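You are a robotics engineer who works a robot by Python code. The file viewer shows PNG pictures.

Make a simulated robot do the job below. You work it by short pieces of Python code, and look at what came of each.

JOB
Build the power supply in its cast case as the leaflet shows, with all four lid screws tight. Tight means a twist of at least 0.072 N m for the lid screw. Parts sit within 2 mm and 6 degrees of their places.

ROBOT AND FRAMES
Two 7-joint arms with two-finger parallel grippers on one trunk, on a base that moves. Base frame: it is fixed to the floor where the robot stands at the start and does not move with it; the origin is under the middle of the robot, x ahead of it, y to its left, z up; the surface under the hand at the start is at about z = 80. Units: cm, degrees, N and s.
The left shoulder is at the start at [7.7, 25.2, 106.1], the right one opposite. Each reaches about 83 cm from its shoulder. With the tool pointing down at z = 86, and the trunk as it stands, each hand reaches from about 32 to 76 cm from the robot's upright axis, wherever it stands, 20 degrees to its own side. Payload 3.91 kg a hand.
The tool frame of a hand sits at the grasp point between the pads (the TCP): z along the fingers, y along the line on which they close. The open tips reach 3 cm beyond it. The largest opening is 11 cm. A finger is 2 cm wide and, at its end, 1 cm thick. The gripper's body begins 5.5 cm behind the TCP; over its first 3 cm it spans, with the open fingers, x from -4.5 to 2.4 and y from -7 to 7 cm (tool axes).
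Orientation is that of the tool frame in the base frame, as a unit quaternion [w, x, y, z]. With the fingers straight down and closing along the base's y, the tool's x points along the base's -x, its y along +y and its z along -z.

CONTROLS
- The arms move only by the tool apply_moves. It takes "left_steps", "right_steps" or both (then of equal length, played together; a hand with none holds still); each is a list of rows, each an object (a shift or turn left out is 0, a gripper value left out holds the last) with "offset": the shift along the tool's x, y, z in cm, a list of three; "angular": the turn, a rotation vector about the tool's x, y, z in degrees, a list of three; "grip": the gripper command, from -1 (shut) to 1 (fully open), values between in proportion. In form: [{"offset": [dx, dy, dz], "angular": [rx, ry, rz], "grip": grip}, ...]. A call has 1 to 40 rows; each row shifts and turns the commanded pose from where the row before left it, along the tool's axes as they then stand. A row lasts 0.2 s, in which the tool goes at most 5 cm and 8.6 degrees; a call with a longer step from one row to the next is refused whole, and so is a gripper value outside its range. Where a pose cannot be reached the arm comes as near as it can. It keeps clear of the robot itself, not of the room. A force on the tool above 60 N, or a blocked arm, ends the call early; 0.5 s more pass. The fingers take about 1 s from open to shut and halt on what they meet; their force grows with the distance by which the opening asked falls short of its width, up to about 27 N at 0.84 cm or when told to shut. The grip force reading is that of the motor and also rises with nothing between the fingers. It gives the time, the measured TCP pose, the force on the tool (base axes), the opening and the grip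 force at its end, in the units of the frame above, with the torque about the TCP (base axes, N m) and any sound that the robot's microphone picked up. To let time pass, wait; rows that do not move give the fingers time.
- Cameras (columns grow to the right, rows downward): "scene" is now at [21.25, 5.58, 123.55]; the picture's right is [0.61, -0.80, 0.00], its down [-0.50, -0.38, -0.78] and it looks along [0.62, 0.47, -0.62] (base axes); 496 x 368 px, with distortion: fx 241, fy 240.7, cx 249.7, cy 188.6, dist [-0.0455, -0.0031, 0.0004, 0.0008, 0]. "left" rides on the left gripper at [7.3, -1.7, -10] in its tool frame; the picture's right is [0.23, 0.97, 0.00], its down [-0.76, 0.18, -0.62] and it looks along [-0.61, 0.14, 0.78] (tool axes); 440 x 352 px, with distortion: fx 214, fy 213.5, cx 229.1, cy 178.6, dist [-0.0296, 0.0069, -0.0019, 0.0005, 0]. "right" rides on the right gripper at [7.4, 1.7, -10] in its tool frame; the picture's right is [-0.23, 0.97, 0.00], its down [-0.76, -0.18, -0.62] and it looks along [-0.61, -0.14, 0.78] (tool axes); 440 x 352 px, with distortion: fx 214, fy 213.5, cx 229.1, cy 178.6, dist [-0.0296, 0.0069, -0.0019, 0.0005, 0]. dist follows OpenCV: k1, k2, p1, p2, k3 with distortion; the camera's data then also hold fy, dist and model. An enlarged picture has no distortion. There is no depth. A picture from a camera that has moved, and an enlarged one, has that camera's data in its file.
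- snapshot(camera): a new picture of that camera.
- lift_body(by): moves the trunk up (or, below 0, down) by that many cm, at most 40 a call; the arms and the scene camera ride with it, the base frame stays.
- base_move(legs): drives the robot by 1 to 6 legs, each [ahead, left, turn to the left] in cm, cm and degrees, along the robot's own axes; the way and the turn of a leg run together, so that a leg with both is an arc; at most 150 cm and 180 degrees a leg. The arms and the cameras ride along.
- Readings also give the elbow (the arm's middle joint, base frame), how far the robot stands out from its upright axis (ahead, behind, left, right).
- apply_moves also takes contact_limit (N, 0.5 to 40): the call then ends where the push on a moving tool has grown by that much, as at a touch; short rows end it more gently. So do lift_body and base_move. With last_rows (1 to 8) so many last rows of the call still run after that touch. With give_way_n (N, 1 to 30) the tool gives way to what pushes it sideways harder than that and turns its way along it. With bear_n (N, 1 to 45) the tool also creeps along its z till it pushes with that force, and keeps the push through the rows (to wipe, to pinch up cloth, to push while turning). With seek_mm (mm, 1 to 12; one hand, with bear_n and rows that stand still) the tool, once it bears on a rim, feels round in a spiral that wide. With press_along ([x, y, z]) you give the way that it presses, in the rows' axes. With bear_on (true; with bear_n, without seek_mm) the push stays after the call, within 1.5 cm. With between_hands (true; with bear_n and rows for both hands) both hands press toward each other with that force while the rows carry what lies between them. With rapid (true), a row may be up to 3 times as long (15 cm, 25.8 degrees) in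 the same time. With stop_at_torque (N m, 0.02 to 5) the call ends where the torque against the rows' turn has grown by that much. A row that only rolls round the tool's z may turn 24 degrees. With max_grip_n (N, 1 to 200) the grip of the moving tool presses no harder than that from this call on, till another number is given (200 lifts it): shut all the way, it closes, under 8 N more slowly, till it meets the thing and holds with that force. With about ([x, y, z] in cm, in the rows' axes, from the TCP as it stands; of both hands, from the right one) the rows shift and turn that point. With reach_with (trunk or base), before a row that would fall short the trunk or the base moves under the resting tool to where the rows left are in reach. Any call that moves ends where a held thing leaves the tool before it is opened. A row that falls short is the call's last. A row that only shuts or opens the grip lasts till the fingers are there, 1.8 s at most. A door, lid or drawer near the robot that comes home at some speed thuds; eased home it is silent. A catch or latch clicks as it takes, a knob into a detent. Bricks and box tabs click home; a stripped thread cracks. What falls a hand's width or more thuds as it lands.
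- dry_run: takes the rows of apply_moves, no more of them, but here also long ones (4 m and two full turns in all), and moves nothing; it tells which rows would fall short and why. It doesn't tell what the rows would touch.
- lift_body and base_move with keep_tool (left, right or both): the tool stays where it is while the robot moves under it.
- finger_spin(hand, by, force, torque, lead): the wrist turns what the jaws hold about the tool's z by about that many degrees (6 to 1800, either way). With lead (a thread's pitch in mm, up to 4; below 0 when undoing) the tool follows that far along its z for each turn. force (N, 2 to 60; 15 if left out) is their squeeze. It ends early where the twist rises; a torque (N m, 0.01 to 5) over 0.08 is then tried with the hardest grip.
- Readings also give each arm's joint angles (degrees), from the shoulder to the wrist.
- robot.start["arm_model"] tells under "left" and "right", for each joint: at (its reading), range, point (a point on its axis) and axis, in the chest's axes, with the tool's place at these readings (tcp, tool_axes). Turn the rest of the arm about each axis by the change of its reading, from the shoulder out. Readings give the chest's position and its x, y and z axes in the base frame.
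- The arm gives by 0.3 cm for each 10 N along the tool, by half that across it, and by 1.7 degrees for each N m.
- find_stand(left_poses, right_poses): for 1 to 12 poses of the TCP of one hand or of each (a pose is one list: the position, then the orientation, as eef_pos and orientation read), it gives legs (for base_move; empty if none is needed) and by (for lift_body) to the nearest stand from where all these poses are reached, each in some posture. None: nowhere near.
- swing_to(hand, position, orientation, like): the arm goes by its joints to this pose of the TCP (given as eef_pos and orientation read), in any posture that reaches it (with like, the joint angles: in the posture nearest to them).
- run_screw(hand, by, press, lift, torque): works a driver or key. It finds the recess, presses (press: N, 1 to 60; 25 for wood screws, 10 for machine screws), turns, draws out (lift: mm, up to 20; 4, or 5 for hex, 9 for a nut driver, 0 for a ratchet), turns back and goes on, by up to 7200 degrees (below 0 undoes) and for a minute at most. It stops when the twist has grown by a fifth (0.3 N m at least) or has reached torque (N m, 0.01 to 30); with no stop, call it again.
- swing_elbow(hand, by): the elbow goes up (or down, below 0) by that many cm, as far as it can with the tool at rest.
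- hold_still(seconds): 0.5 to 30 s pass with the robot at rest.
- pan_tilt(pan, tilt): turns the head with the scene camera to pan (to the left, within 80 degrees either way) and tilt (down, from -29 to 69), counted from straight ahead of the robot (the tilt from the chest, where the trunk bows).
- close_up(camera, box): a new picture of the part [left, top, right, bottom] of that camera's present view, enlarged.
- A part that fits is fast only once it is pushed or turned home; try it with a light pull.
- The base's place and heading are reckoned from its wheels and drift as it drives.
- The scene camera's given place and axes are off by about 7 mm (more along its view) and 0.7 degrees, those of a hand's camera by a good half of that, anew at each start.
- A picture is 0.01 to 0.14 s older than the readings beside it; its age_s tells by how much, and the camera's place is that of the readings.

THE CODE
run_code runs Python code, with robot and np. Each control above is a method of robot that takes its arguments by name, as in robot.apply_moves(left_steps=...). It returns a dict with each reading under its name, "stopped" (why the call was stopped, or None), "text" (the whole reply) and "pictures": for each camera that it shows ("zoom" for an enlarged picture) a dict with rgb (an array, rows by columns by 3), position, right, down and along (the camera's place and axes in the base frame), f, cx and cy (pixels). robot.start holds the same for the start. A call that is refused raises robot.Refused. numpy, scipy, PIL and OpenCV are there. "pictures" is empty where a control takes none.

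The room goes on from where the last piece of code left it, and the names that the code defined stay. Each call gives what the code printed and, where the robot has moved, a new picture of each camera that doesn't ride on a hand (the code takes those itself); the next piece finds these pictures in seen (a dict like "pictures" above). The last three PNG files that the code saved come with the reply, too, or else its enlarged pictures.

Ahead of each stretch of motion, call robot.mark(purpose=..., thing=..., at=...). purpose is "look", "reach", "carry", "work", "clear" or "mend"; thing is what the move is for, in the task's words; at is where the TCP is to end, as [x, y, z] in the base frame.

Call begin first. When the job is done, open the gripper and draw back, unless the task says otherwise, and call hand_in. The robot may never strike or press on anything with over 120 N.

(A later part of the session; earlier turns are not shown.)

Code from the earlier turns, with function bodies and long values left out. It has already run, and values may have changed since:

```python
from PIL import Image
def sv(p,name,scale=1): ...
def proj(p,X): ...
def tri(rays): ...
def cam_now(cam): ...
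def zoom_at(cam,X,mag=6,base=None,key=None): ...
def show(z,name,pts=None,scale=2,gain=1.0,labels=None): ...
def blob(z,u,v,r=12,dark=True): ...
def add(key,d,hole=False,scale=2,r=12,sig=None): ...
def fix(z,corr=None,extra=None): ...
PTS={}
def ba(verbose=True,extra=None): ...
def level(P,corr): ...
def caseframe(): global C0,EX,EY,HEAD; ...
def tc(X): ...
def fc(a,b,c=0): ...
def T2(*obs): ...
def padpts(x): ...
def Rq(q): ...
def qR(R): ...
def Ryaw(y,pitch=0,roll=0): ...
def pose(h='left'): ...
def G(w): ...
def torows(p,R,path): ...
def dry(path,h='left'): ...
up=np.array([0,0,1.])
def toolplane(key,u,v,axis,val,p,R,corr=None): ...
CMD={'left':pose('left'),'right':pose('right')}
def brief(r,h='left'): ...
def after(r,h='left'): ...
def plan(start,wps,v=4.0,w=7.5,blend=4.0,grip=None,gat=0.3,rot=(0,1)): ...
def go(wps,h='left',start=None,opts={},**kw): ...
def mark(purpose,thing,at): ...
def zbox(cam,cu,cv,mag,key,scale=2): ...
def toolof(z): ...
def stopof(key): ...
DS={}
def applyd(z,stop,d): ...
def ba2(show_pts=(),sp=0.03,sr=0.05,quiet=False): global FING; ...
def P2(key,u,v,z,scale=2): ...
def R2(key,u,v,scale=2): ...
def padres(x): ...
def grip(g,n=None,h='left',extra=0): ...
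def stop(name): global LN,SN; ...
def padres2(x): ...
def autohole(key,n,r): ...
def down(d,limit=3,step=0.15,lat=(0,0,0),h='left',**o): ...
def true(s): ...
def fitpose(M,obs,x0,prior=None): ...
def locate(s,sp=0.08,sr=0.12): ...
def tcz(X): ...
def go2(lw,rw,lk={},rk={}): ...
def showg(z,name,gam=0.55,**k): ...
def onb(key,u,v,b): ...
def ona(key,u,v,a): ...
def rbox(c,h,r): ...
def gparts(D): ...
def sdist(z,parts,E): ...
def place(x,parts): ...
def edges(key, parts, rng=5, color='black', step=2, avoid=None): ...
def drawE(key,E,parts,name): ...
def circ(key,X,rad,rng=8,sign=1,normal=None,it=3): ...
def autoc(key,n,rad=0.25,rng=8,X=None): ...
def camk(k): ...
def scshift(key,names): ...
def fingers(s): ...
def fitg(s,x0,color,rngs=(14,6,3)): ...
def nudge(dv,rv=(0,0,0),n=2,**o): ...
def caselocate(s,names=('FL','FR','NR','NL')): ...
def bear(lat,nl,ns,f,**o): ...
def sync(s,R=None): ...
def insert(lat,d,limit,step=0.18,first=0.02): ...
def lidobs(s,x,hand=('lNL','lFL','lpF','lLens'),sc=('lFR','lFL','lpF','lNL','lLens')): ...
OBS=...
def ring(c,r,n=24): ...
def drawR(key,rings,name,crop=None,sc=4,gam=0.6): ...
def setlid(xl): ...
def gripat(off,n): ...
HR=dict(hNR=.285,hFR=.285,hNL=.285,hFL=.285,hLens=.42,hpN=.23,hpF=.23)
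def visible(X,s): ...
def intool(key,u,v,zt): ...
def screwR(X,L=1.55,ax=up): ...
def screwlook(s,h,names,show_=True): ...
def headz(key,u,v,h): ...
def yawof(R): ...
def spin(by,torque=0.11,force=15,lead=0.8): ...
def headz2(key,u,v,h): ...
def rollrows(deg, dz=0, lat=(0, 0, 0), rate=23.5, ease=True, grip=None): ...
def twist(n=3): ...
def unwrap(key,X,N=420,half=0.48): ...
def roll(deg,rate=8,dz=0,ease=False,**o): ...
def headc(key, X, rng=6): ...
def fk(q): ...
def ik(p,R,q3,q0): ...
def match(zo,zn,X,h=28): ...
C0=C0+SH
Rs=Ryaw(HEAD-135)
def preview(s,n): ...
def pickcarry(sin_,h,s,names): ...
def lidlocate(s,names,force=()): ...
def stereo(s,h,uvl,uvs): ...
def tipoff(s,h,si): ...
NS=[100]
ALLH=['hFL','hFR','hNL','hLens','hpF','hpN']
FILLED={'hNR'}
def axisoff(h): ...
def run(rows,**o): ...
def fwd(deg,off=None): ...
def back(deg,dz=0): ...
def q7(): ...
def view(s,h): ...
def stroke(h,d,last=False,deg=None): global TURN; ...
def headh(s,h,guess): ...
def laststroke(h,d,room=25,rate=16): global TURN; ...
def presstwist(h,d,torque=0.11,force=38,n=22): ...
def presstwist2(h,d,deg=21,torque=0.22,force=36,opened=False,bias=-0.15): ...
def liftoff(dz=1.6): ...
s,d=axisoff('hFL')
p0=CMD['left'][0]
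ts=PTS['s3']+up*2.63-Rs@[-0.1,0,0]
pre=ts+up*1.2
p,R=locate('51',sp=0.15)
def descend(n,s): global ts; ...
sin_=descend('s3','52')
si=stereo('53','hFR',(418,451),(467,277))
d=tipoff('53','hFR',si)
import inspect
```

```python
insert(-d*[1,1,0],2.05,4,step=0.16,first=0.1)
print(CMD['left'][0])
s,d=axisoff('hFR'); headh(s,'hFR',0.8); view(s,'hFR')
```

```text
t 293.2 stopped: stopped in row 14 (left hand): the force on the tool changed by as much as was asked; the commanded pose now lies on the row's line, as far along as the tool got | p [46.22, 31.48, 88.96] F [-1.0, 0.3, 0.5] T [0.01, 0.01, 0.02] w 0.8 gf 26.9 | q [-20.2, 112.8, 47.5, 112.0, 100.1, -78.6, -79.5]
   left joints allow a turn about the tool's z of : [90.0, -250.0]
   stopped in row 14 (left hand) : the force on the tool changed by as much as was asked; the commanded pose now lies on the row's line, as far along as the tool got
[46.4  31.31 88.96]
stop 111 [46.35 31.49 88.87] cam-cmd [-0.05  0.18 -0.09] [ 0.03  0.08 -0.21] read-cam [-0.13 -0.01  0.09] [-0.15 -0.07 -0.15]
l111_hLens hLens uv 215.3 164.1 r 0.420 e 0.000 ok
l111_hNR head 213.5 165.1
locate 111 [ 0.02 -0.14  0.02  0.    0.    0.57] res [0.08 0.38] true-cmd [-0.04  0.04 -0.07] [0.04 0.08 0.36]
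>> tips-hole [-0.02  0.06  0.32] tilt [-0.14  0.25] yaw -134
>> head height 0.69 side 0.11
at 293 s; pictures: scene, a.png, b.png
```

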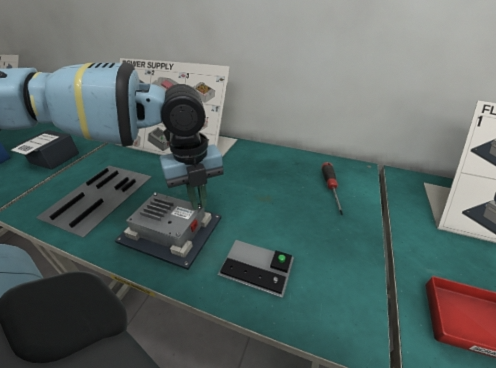

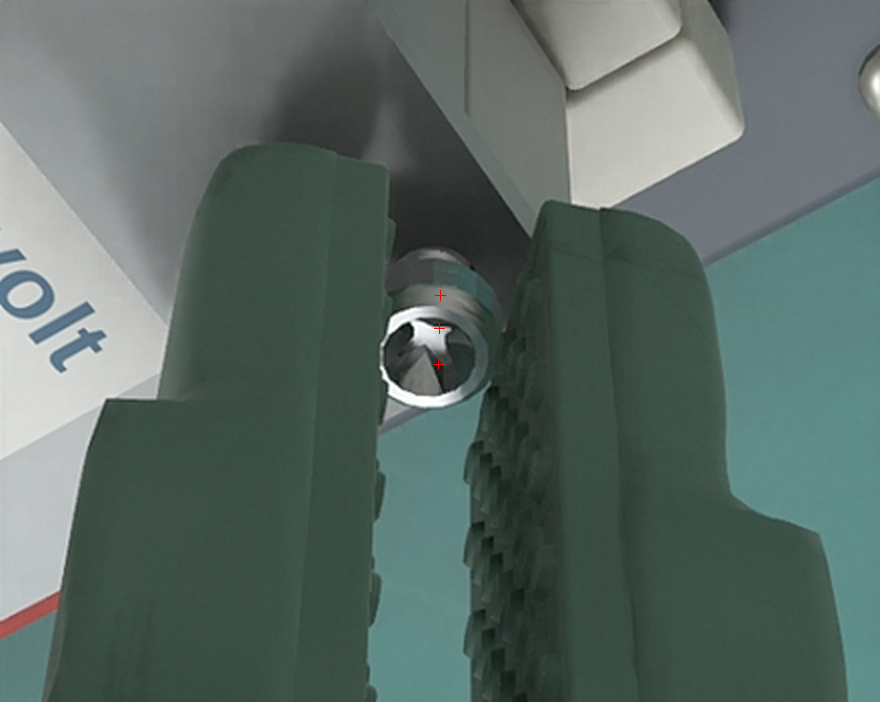

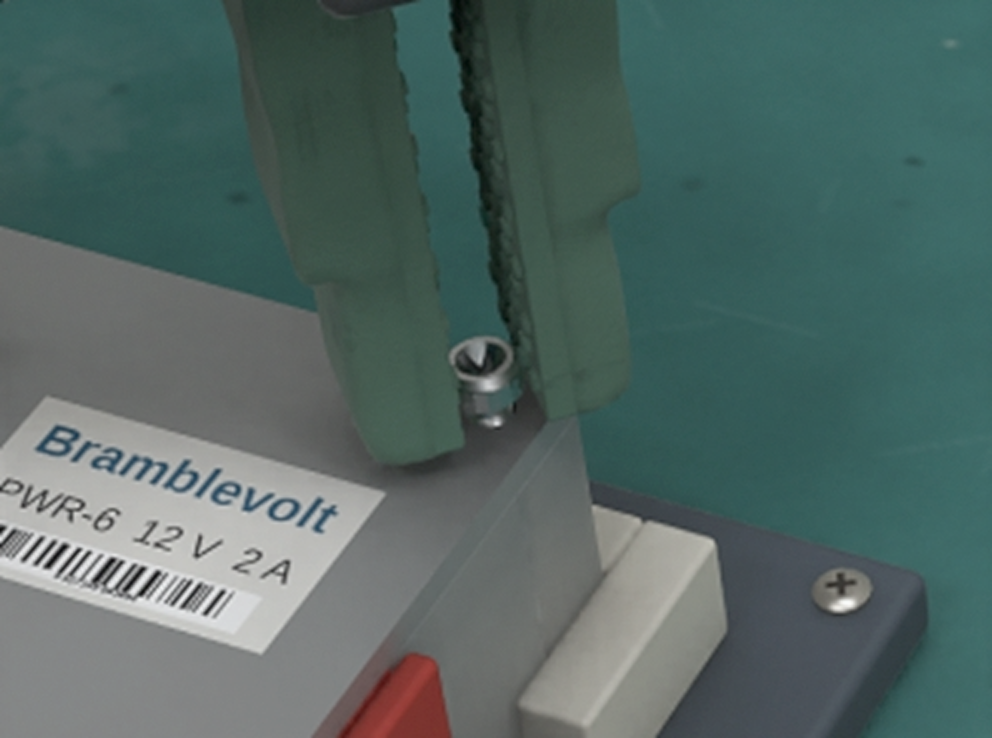

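```python
h='hFR'
mark('work','lid screw',CMD['left'][0]-up*0.25)
TURN=q7()+160; fwd(TURN); back(155-q7()); s,d=axisoff(h); headh(s,h,0.8); view(s,h)
```

```text
t 294.6 stopped: None | p [46.27, 31.44, 88.95] F [-2.2, -2.1, -0.4] T [-0.03, -0.02, 0.0] w 0.8 gf 26.8 | q [-21.8, 112.3, 49.5, 111.8, 99.9, -79.3, -160.5]
   left joints allow a turn about the tool's z of : [10.0, -330.0]
t 298.4 stopped: None | p [46.19, 31.44, 88.95] F [0.4, 0.5, 0.7] T [0.02, -0.03, -0.04] w 1.42 gf 0.1 | q [-11.2, 117.2, 34.5, 111.9, 104.4, -72.1, 154.0]
   left joints allow a turn about the tool's z of : [320.0, -20.0]
stop 112 [46.35 31.59 88.81] cam-cmd [-0.01  0.23 -0.06] [-0.32 -0.02 -0.59] read-cam [-0.16 -0.15  0.14] [-0.11  0.26 -0.07]
l112_hLens hLens uv 204.2 182.3 r 0.417 e 0.000 ok
l112_hNR head 199.7 185.8
locate 112 [-0.01 -0.28  0.02  0.    0.    0.39] res [0.12 0.53] true-cmd [-0.02 -0.05 -0.04] [-0.31 -0.02 -0.2 ]
>> tips-hole [-0.    0.17  0.26] tilt [-0.11 -0.06] yaw 101
>> head height 0.90 side 0.01
at 298 s; pictures: scene, a.png, b.png
```

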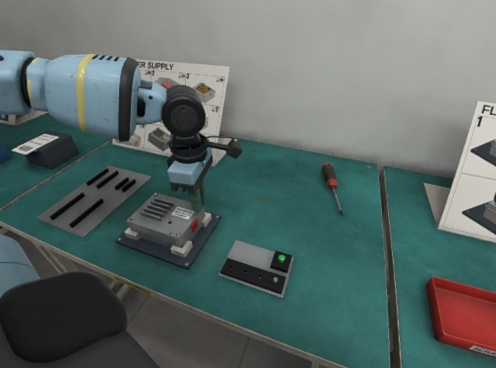

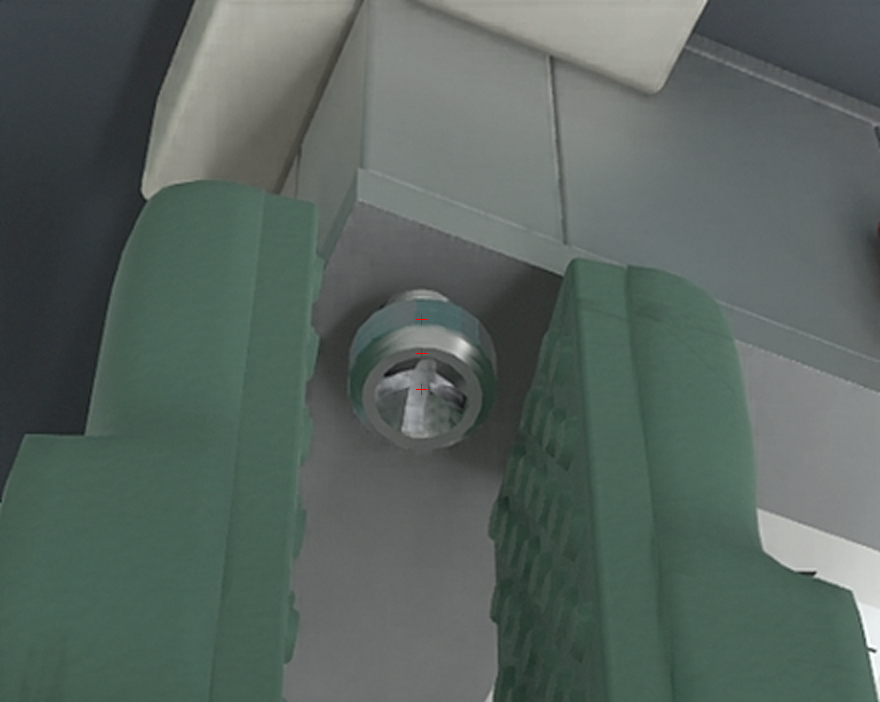

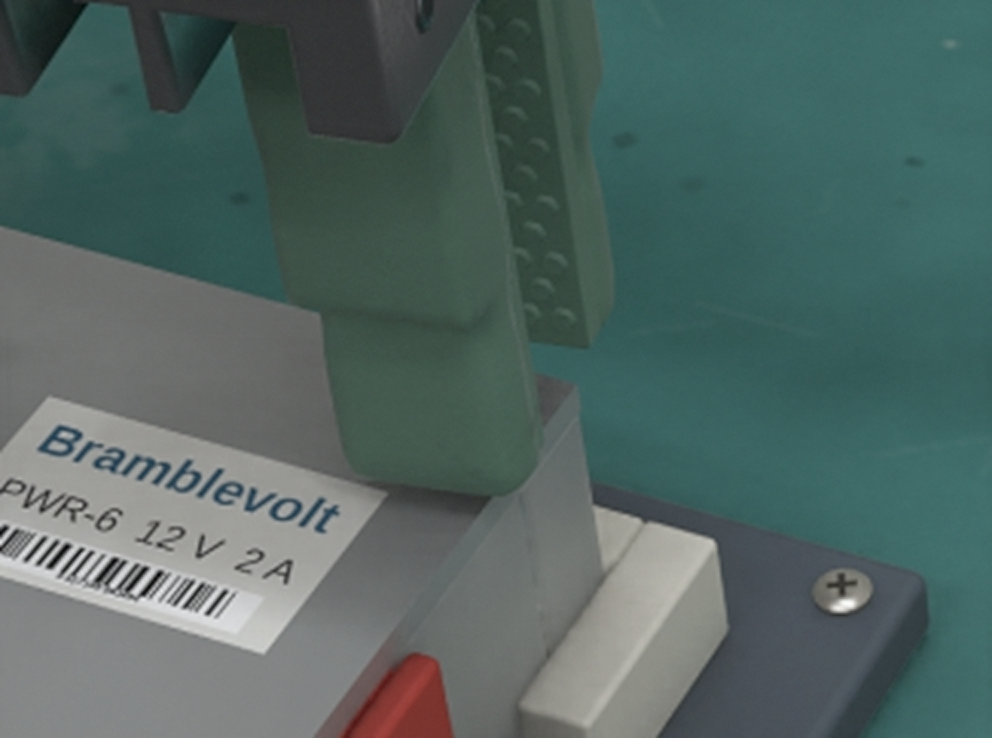

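```python
for i in range(2):
    stroke(h,d); back(158-q7()); s,d=axisoff(h); headh(s,h,0.87-0.08*TURN/360)
view(s,h)
```

```text
t 302.4 stopped: None | p [46.35, 31.32, 88.95] F [-1.4, 0.1, 0.2] T [0.05, 0.05, 0.0] w 0.81 gf 27.4 | q [-21.6, 112.5, 49.0, 111.9, 99.7, -78.8, -158.3]
   left joints allow a turn about the tool's z of : [10.0, -330.0]
TURN 394.5
t 306.0 stopped: None | p [46.35, 31.35, 88.92] F [0.8, -0.3, 0.2] T [0.01, 0.0, -0.02] w 1.41 gf 0.0 | q [-11.1, 117.6, 34.4, 111.7, 104.7, -71.9, 156.2]
   left joints allow a turn about the tool's z of : [330.0, -30.0]
stop 113 [46.52 31.39 88.82] cam-cmd [0.15 0.2  0.01] [-0.05  0.05 -0.37] read-cam [-0.17 -0.04  0.1 ] [ 0.03  0.15 -0.23]
l113_hNR head 206.4 178.1
locate 113 [-0.07 -0.16  0.01 -0.    0.    0.17] res [0.1] true-cmd [0.08 0.04 0.01] [-0.05  0.05 -0.2 ]
>> tips-hole [0.08 0.07 0.25] tilt [-0.17 -0.11] yaw 103
>> head height 0.87 side 0.04
t 309.9 stopped: None | p [46.39, 31.24, 88.75] F [-2.5, 1.7, 0.6] T [-0.01, 0.06, 0.01] w 0.8 gf 26.8 | q [-21.9, 112.7, 49.2, 111.9, 99.6, -79.1, -158.3]
   left joints allow a turn about the tool's z of : [10.0, -330.0]
TURN 710.7
t 313.8 stopped: None | p [46.35, 31.17, 88.88] F [-0.5, 0.5, 1.1] T [-0.01, -0.01, 0.0] w 1.38 gf 0.1 | q [-12.2, 117.1, 35.9, 112.1, 103.8, -72.5, 157.1]
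   left joints allow a turn about the tool's z of : [330.0, -30.0]
stop 114 [46.5  31.41 88.81] cam-cmd [0.08 0.24 0.05] [ 0.18 -0.13 -0.11] read-cam [-0.15 -0.24  0.07] [-0.01  0.07 -0.13]
l114_hNR head 216.8 166.5
locate 114 [-0.13  0.06  0.03 -0.    0.01 -0.13] res [0.13] true-cmd [-0.05  0.3   0.08] [ 0.18 -0.12 -0.25]
>> tips-hole [0.08 0.33 0.26] tilt [-0.04  0.07] yaw 103
>> head height 0.73 side 0.16
at 314 s; pictures: scene, a.png, b.png
```

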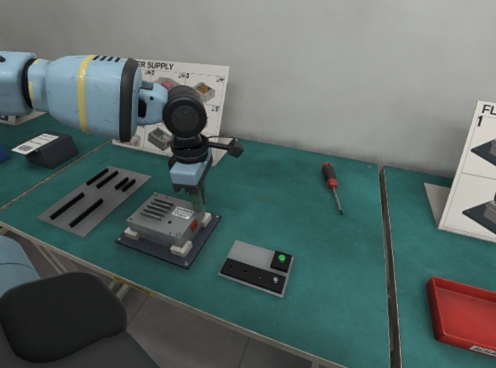

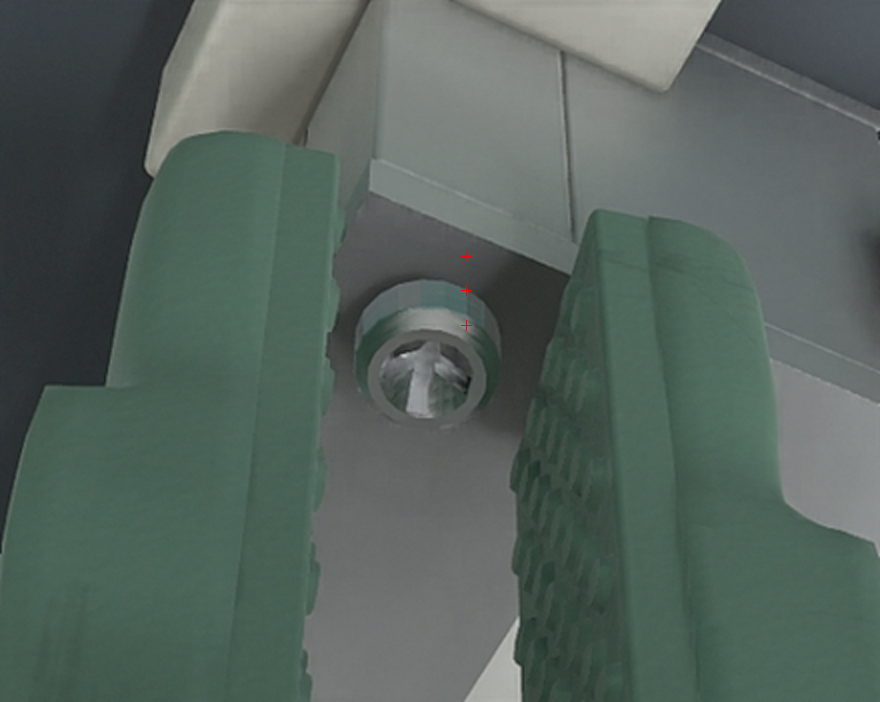

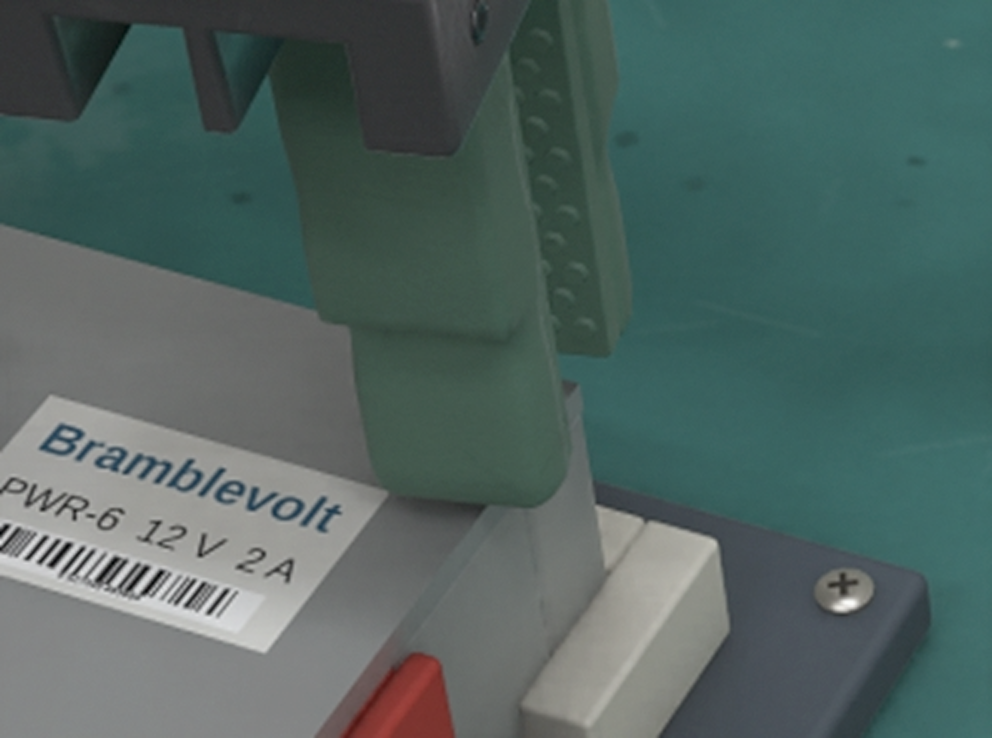

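```python
zoom_at('left',PTS['hLens'],5,fix(LN),'l114_hLens'); showg(camk('l114_hLens'),'a.png',0.75,pts=[PTS['hLens']]); showg(camk('l114_hNR'),'b.png',0.75,pts=[PTS['hNRtop']]); showg(fix(LN),'c.png',0.75)
```

```text
at 314 s; pictures: a.png, b.png, c.png
```

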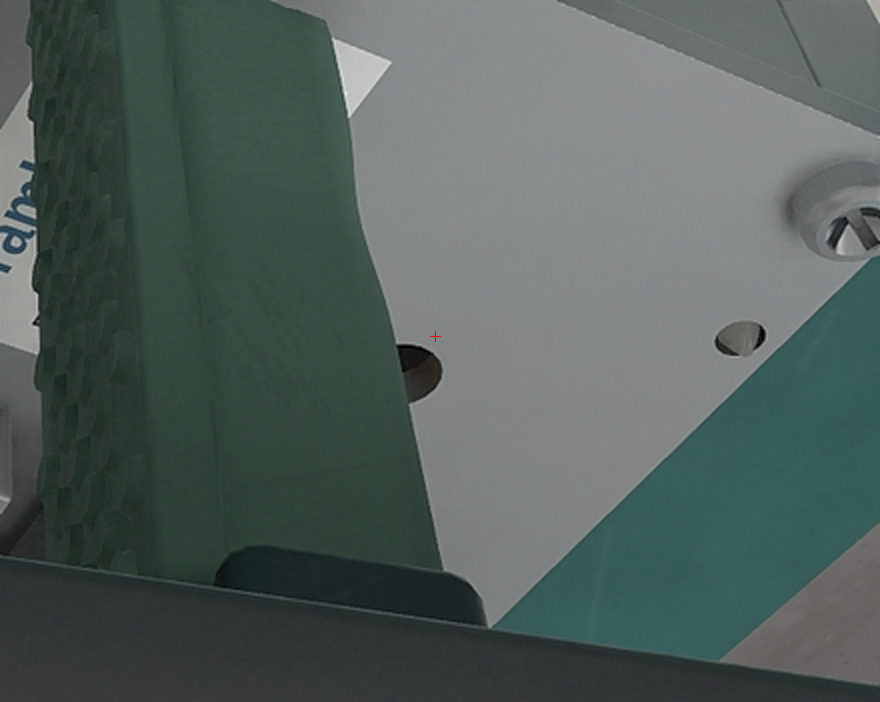

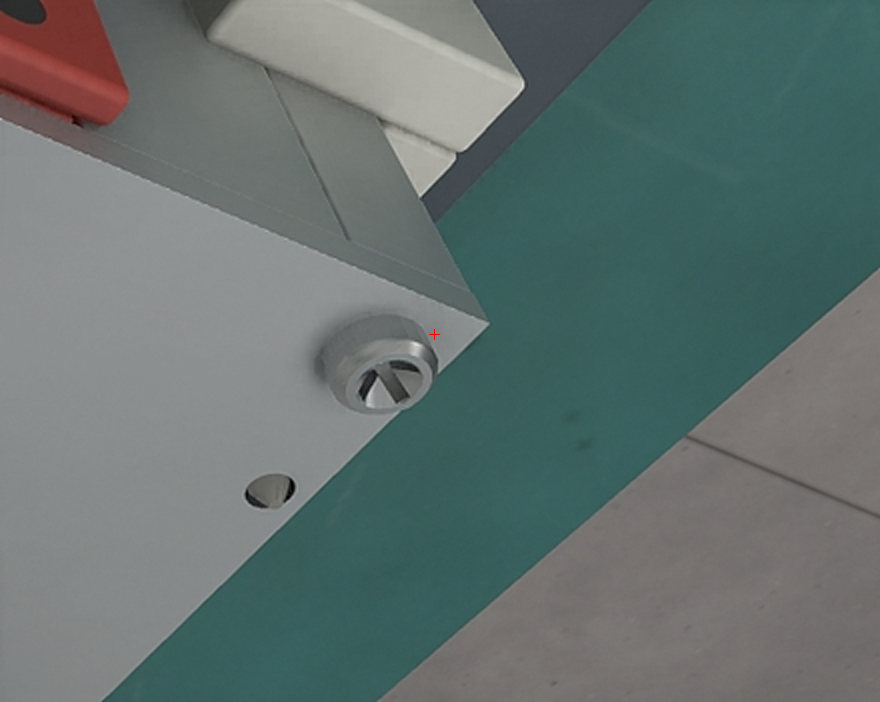

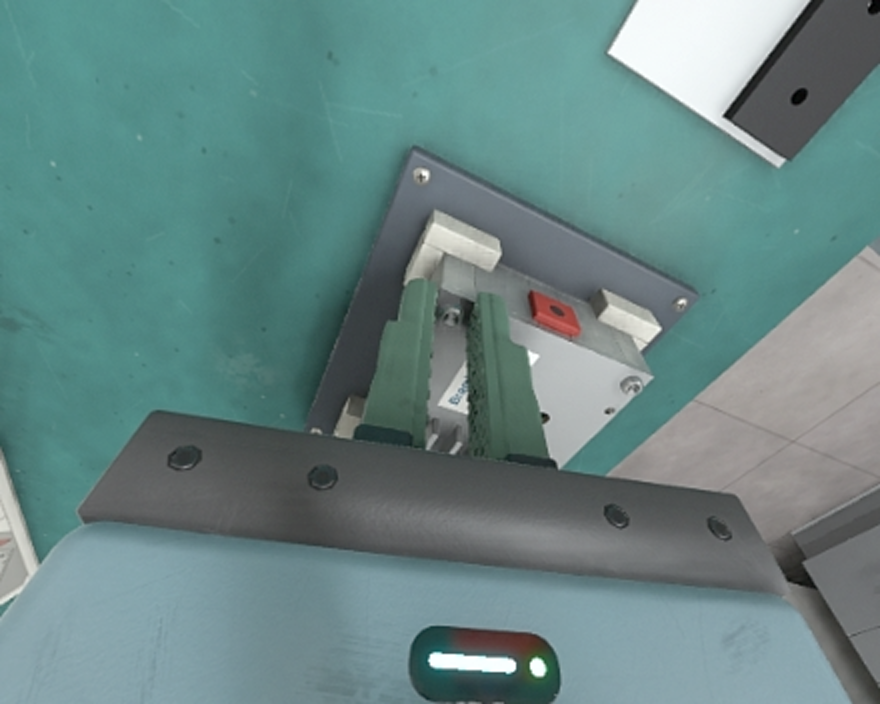

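```python
add('l114_hNR',{'hNRtop':(392,386),'hpN':(270,491)})
p,R=locate('114',sp=np.array([.3,.3,.09]),sr=np.array([.12,.12,.6])); d=p+R@[-0.1,0,2.98]-PTS[h]; print(tc(d+C0)); print(headh('114',h,0.7))
PTS['cur']=PTS[h]+up*(0.80-0.08*TURN/360); add('l114_s',{'cur':(427,378)},sig=2)
p,R=locate('114',sp=np.array([.3,.3,.09]),sr=np.array([.12,.12,.6])); d=p+R@[-0.1,0,2.98]-PTS[h]; print(tc(d+C0)); print(headh('114',h,0.7))
CMD['left']=(p,R); print(HR)
def axisoff2(h,hh,seed=None):
    # fix by the head that is being turned (at its expected height), the other heads and the holes in view
    NS[0]+=1; s=str(NS[0]); p,R=stop(s); DS[s]=np.zeros(6) if seed is None else DS[seed].copy()
    k='l%s_s'%s; zoom_at('left',p+R@[-0.1,0,2.8],6,fix(LN),k); zoom_at('scene',PTS[h]+up*0.7,10,fix(SN),'s%s_s'%s)
    PTS['cur']=PTS[h]+up*hh; pt,Rt=true(s); X0=pt+Rt@[-0.1,0,2.7]; X0[2]=PTS['cur'][2]
    u,v=proj(camk(k),headc(k,X0,12))[0]; OBS[(k,'cur')]=(u,v,2); locate(s,sp=np.array([.3,.3,.05]),sr=np.array([.12,.12,.6]))
    for n in [n for n in ALLH if n not in FILLED and n!=h]:
        if visible(PTS[n],s): zoom_at('left',PTS[n],5,fix(LN),'l%s_%s'%(s,n)); autoc('l%s_%s'%(s,n),n,HR[n],rng=10)
    for n in FILLED-{h}:
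        X=PTS[n]+up*0.39; PTS[n+'top']=X
        if visible(X,s):
            k='l%s_%s'%(s,n); zoom_at('left',X,5,fix(LN),k); u,v=proj(camk(k),headc(k,X,9))[0]; OBS[(k,n+'top')]=(u,v,1.5); print(k,'head %.1f %.1f'%(u,v))
    p,R=locate(s,sp=np.array([.3,.3,.09]),sr=np.array([.12,.12,.6]))
    d=p+R@[-0.1,0,2.98]-PTS[h]; print('>> tips-hole',tc(d+C0),'tilt',np.degrees(R[:2,2]),'yaw %.0f'%(yawof(R)-HEAD)); CMD['left']=(p,R); return s,d
view('114',h)
```

```text
locate 114 [ 0.01 -0.32 -0.02  0.02  0.01  1.18] res [1.1  1.19] true-cmd [ 0.14 -0.38 -0.04] [0.02 0.   1.31]
[ 0.1  -0.08  0.22]
>> head height 0.75 side 0.08
(np.float64(0.7467790687531561), array([46.38, 31.3 , 86.3 ]))
locate 114 [-0.02 -0.4  -0.06  0.02  0.02  0.57] res [1.66 1.68 0.33] true-cmd [ 0.11 -0.46 -0.09] [0.03 0.01 0.7 ]
[ 0.05 -0.14  0.18]
>> head height 0.66 side 0.01
(np.float64(0.6572449586525977), array([46.37, 31.21, 86.3 ]))
{'hNR': 0.285, 'hFR': 0.285, 'hNL': 0.285, 'hFL': 0.285, 'hLens': 0.42, 'hpN': 0.23, 'hpF': 0.23}
at 314 s; pictures: a.png, b.png
```

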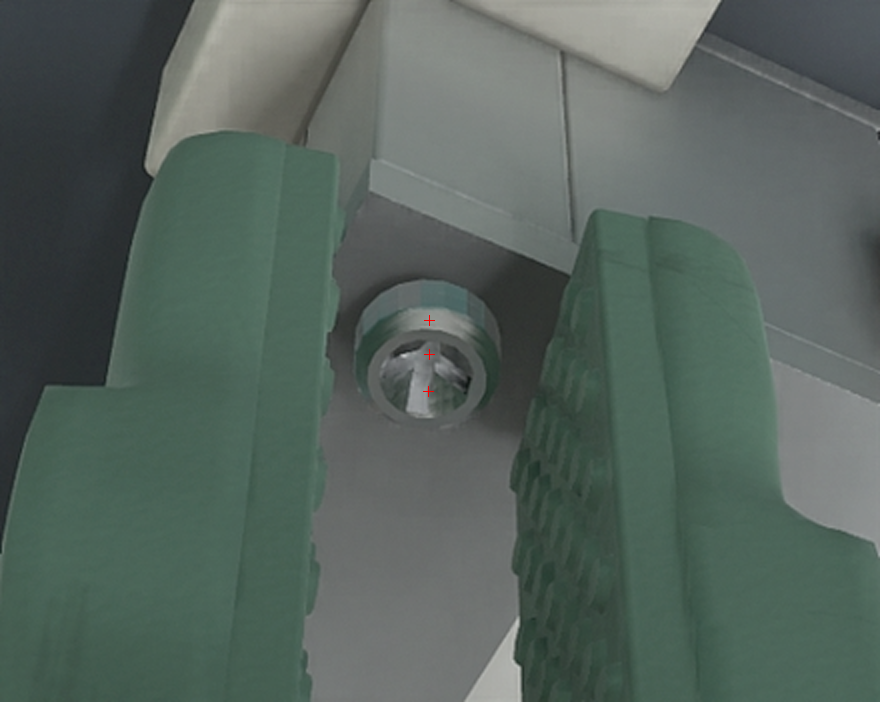

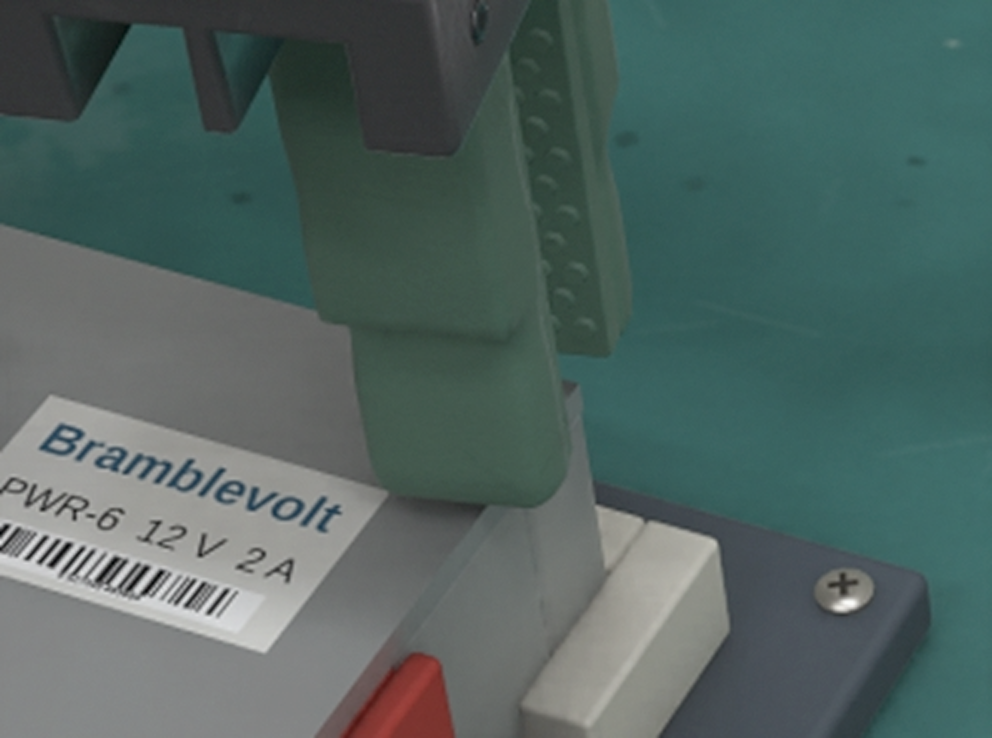

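```python
d=d*[0.8,0.8,1]+up*0.04
for i in range(2):
    stroke(h,d); back(156-q7(),dz=-0.04); s,d=axisoff2(h,0.83-0.08*TURN/360,s); headh(s,h,0.83-0.08*TURN/360)
view(s,h)
```

```text
t 318.0 stopped: None | p [46.28, 31.31, 88.69] F [0.2, -0.5, 2.2] T [-0.02, 0.0, -0.02] w 0.82 gf 26.8 | q [-23.1, 112.1, 50.6, 112.2, 98.8, -79.4, -159.0]
   left joints allow a turn about the tool's z of : [10.0, -330.0]
TURN 1027.8000000000002
t 321.8 stopped: None | p [46.25, 31.31, 88.63] F [0.6, -0.9, 2.1] T [-0.01, -0.01, 0.0] w 1.39 gf 0.0 | q [-11.6, 117.2, 34.7, 112.1, 104.0, -71.7, 155.0]
   left joints allow a turn about the tool's z of : [320.0, -30.0]
stop 115 [46.32 31.24 88.6 ] cam-cmd [-0.12  0.16 -0.09] [-0.17 -0.05 -0.3 ] read-cam [-0.07  0.07  0.03] [-0.03  0.06 -0.14]
locate 115 [ 0.09 -0.2  -0.   -0.   -0.   -0.  ] res [0.07] true-cmd [-0.02 -0.04 -0.1 ] [-0.17 -0.05 -0.3 ]
l115_hpN hpN uv 212.6 180.9 r 0.230 e 0.002 ok
l115_hNR head 211.6 183.3
locate 115 [ 0.1  -0.21  0.01  0.01  0.02 -0.15] res [0.28 0.28 0.75] true-cmd [-0.02 -0.04 -0.08] [-0.16 -0.03 -0.45]
>> tips-hole [-0.01 -0.11  0.04] tilt [-0.02 -0.06] yaw 101
>> head height 0.62 side 0.00
t 325.8 stopped: None | p [46.24, 31.42, 88.57] F [-0.6, -0.6, 0.2] T [0.03, -0.01, 0.0] w 0.82 gf 26.9 | q [-22.5, 112.0, 49.8, 112.2, 99.1, -79.0, -159.0]
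   left joints allow a turn about the tool's z of : [10.0, -330.0]
TURN 1342.8000000000002
t 330.1 stopped: None | p [46.25, 31.43, 88.57] F [1.7, -0.9, 2.6] T [0.0, -0.02, 0.0] w 1.39 gf 0.3 | q [-12.0, 116.7, 35.4, 112.1, 103.6, -72.1, 155.1]
   left joints allow a turn about the tool's z of : [320.0, -30.0]
stop 116 [46.31 31.42 88.59] cam-cmd [-0.08  0.31 -0.07] [-0.13 -0.11  0.26] read-cam [-0.06  0.01 -0.02] [ 0.13 -0.01 -0.15]
locate 116 [ 0.08 -0.26 -0.   -0.   -0.    0.  ] res [0.08] true-cmd [-0.    0.05 -0.08] [-0.13 -0.11  0.26]
l116_hLens hLens uv 213.1 181.7 r 0.420 e 0.000 ok
l116_hpN hpN uv 210.3 181.0 r 0.230 e 0.003 ok
l116_hNR head 209.8 182.4
locate 116 [ 0.09 -0.27  0.03 -0.01  0.04 -0.37] res [0.36 0.14 0.36 0.62] true-cmd [ 0.01  0.04 -0.04] [-0.13 -0.08 -0.11]
>> tips-hole [ 0.02 -0.    0.05] tilt [ 0.05 -0.2 ] yaw 101
>> head height 0.54 side 0.00
at 330 s; pictures: scene, a.png, b.png
```

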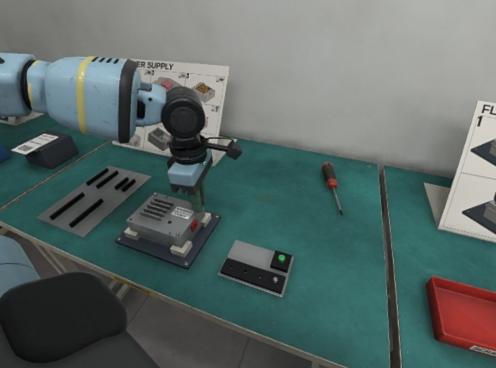

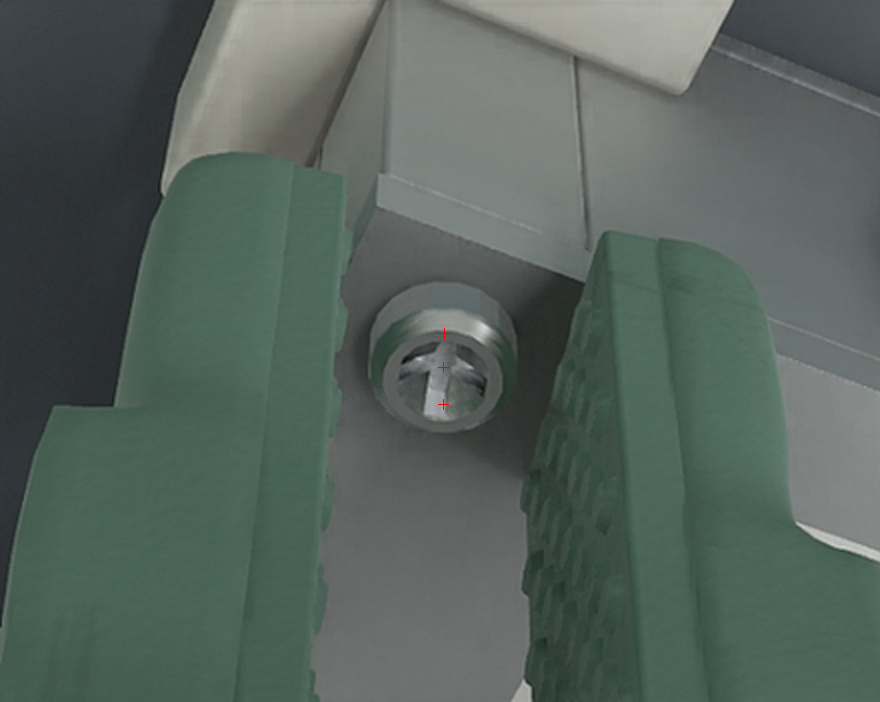

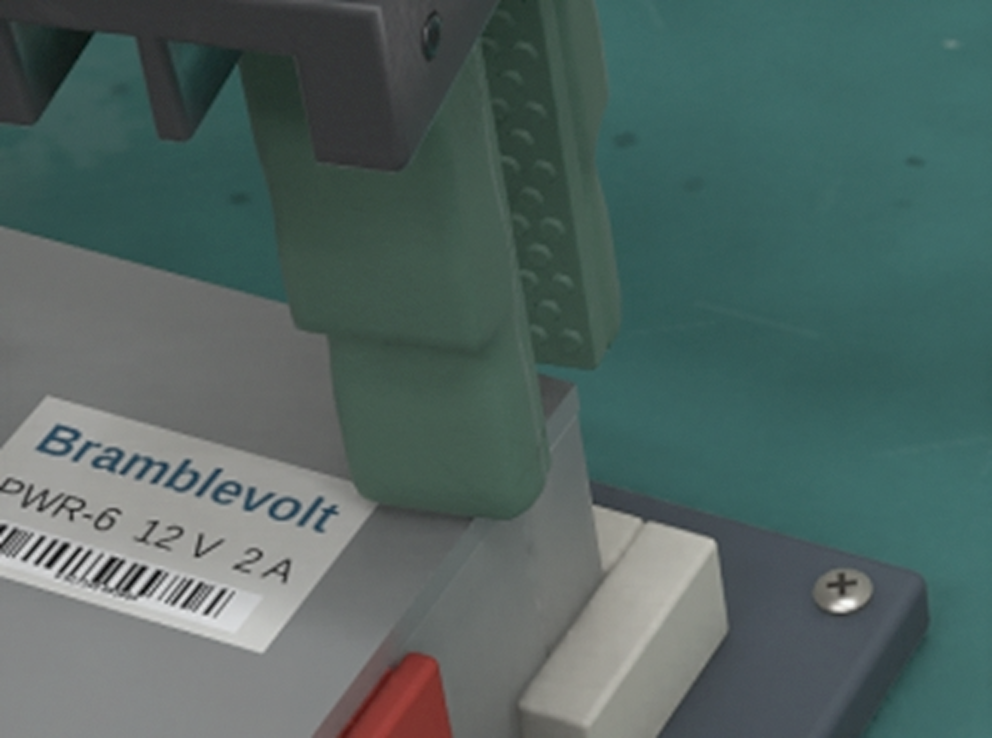

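```python
stroke(h,d-up*0.06); back(156-q7(),dz=-0.08); s,d=axisoff2(h,0.83-0.08*TURN/360,s); hh,X=headh(s,h,0.83-0.08*TURN/360)
view(s,h)
```

```text
t 334.0 stopped: None | p [46.24, 31.41, 88.57] F [1.0, -2.3, 1.9] T [-0.05, 0.0, -0.01] w 0.78 gf 26.9 | q [-22.8, 111.8, 50.3, 112.3, 98.9, -79.1, -159.0]
   left joints allow a turn about the tool's z of : [10.0, -330.0]
TURN 1657.9
t 337.9 stopped: None | p [46.24, 31.43, 88.61] F [-0.3, -0.1, -1.1] T [0.03, -0.01, 0.0] w 1.41 gf 0.1 | q [-12.2, 116.8, 35.7, 112.0, 103.8, -72.5, 154.9]
   left joints allow a turn about the tool's z of : [320.0, -30.0]
stop 117 [46.24 31.39 88.61] cam-cmd [-0.15  0.24 -0.15] [0.11 0.26 0.35] read-cam [-0.    0.04  0.  ] [ 0.11  0.05 -0.13]
locate 117 [ 0.1 -0.2 -0.  -0.  -0.  -0. ] res [0.07] true-cmd [-0.05  0.04 -0.15] [0.11 0.26 0.35]
l117_hpN hpN uv 209.6 182.0 r 0.229 e 0.003 ok
l117_hNR head 208.6 184.9
locate 117 [ 0.13 -0.24  0.06  0.01  0.04  0.1 ] res [0.38 0.37 0.89] true-cmd [-0.02  0.   -0.08] [0.11 0.3  0.44]
>> tips-hole [-0.03  0.02  0.1 ] tilt [-0.25 -0.08] yaw 101
>> head height 0.48 side 0.01
at 338 s; pictures: scene, a.png, b.png
```

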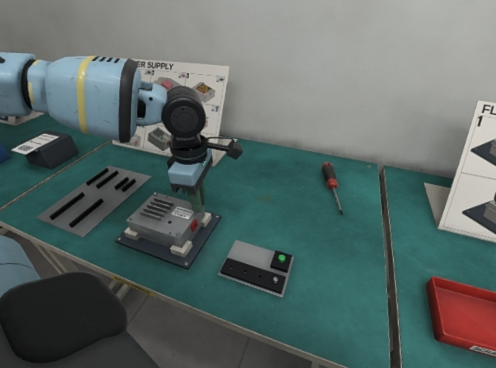

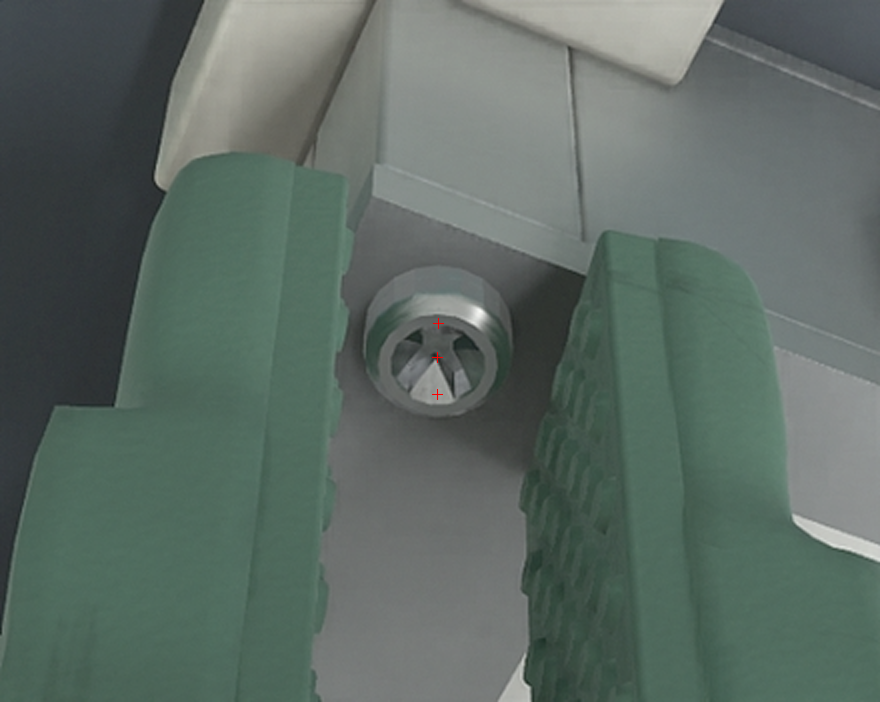

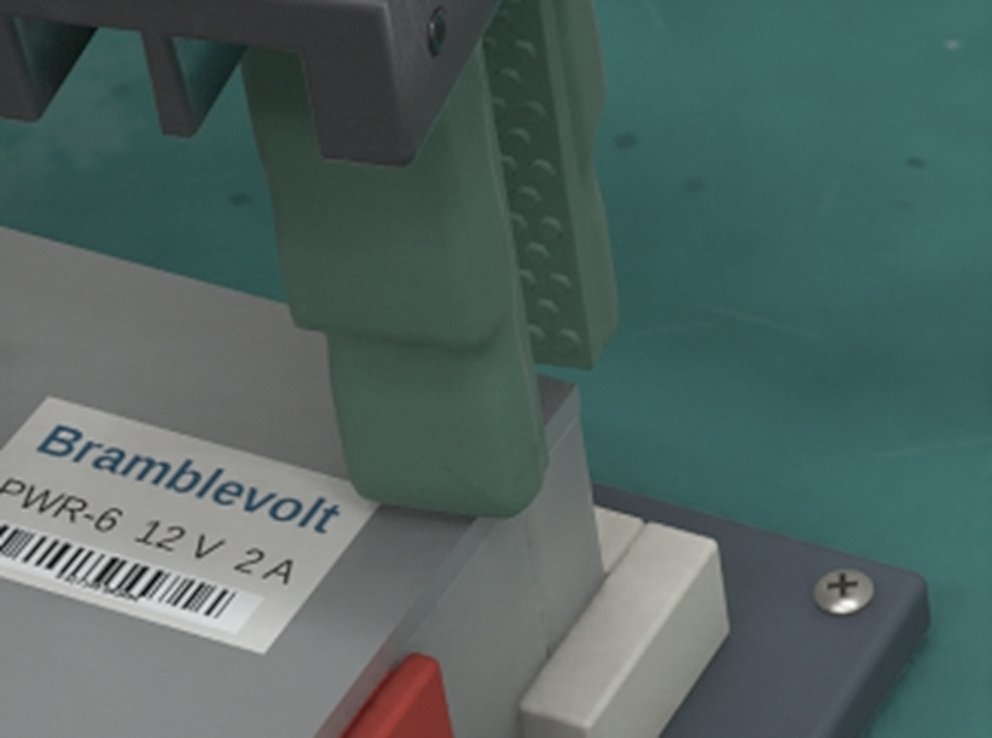

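```python
U0=unwrap('l117_s',X)
r=laststroke(h,d)
s,d=axisoff2(h,0.39,s); hh,X=headh(s,h,0.39); U1=unwrap('l%s_s'%s,X)
view(s,h); Image.fromarray(np.hstack([U0,U1])).save('c.png')
```

```text
t 338.4 stopped: None | p [46.23, 31.41, 88.62] F [0.0, -0.1, 0.5] T [0.0, 0.05, -0.01] w 0.8 gf 27.6 | q [-12.2, 116.8, 35.7, 112.0, 103.8, -72.6, 154.4]
   left_mean force : [-0.34, -0.6, -0.07]
   right_mean force : [-0.4, 0.03, 0.31]
   left joints allow a turn about the tool's z of : [320.0, -30.0]
t 341.3 stopped: stopped in row 12 (left hand): the torque grew by the amount asked; the commanded pose is now the measured one | p [46.28, 31.38, 88.59] F [0.6, -1.7, 0.3] T [-0.02, 0.03, -0.03] w 0.8 gf 27.7 | q [-18.1, 113.9, 43.9, 111.8, 101.3, -76.5, -3.1]
   left joints allow a turn about the tool's z of : [170.0, -190.0]
   stopped in row 12 (left hand) : the torque grew by the amount asked; the commanded pose is now the measured one
turned 158.4
TURN 1815.4
stop 118 [46.23 31.42 88.53] cam-cmd [-0.14  0.27 -0.11] [-0.15  0.39  0.11] read-cam [ 0.05 -0.04  0.06] [-0.09 -0.06 -0.11]
locate 118 [ 0.36 -0.34  0.01 -0.   -0.    0.  ] res [0.13] true-cmd [ 0.22 -0.08 -0.1 ] [-0.15  0.39  0.11]
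l118_hLens hLens uv 233.5 159.0 r 0.421 e 0.000 ok
l118_hpF hpF uv 231.3 161.4 r 0.230 e 0.001 ok
l118_hpN hpN uv 233.1 154.9 r 0.230 e 0.001 ok
l118_hNR head 232.5 145.0
l118_hFL head 251.1 25.0
locate 118 [ 0.09 -0.17  0.09 -0.18  0.    0.18] res [ 9.23  3.32  0.91  0.75  7.99 20.25] true-cmd [-0.04  0.09 -0.02] [-0.33  0.4   0.28]
>> tips-hole [ 0.02 -0.07  0.05] tilt [-0.4  -0.34] yaw -58
>> head height 0.41 side 0.01
at 341 s; pictures: scene, a.png, b.png, c.png
```

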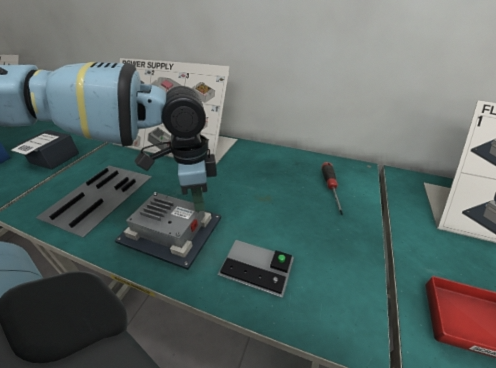

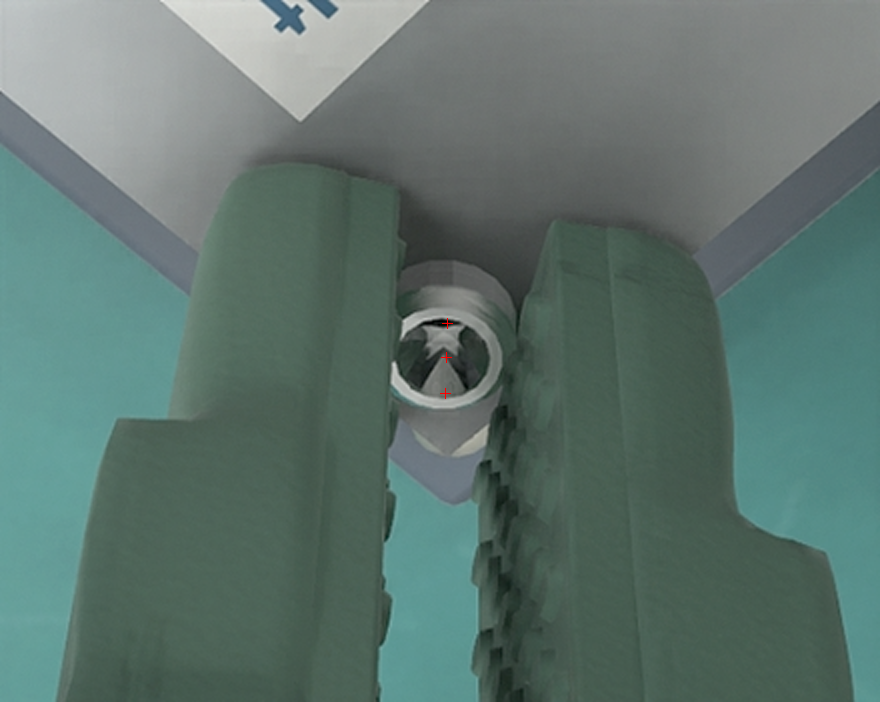

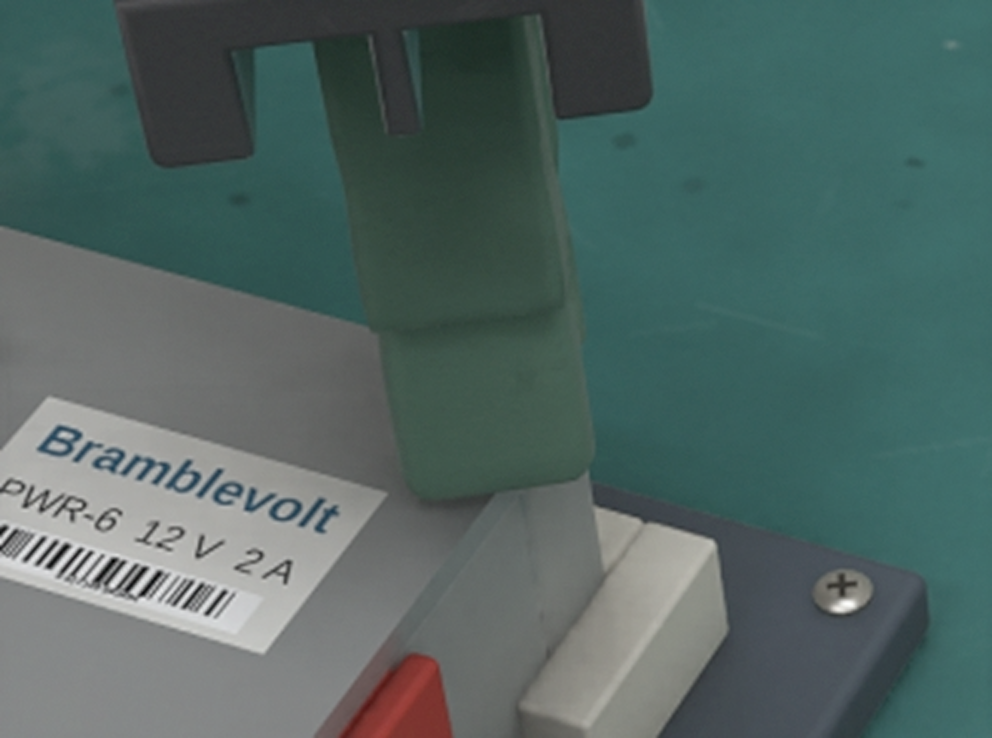

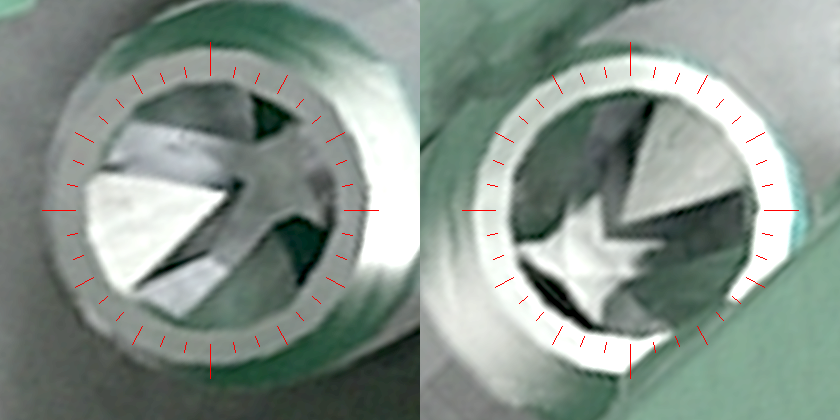

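```python
r=roll(30,rate=6,stop_at_torque=0.12)
s,d=axisoff(h); hh,X=headh(s,h,0.39); U2=unwrap('l%s_s'%s,X)
view(s,h); Image.fromarray(np.hstack([U1,U2])).save('c.png')
```

```text
t 342.9 stopped: None | p [46.23, 31.44, 88.59] F [-0.7, -0.7, 0.4] T [0.02, -0.01, 0.06] w 0.78 gf 27.2 | q [-18.4, 113.7, 44.3, 111.9, 101.1, -76.8, -32.7]
   left joints allow a turn about the tool's z of : [140.0, -220.0]
turned 29.7
stop 119 [46.25 31.44 88.61] cam-cmd [-0.07  0.19 -0.01] [-0.01  0.42  0.16] read-cam [-0.02  0.   -0.02] [-0.13 -0.03 -0.16]
l119_hLens hLens uv 224.2 160.2 r 0.425 e 0.000 ok
l119_hNR head 214.3 159.9
locate 119 [ 0.06 -0.07 -0.05  0.01 -0.01  1.25] res [0.17 0.75] true-cmd [-0.01  0.12 -0.06] [-0.    0.41  1.42]
>> tips-hole [ 0.    0.05 -0.02] tilt [-0.41 -0.01] yaw -86
>> head height 0.03 side 0.03
at 343 s; pictures: scene, a.png, b.png, c.png
```

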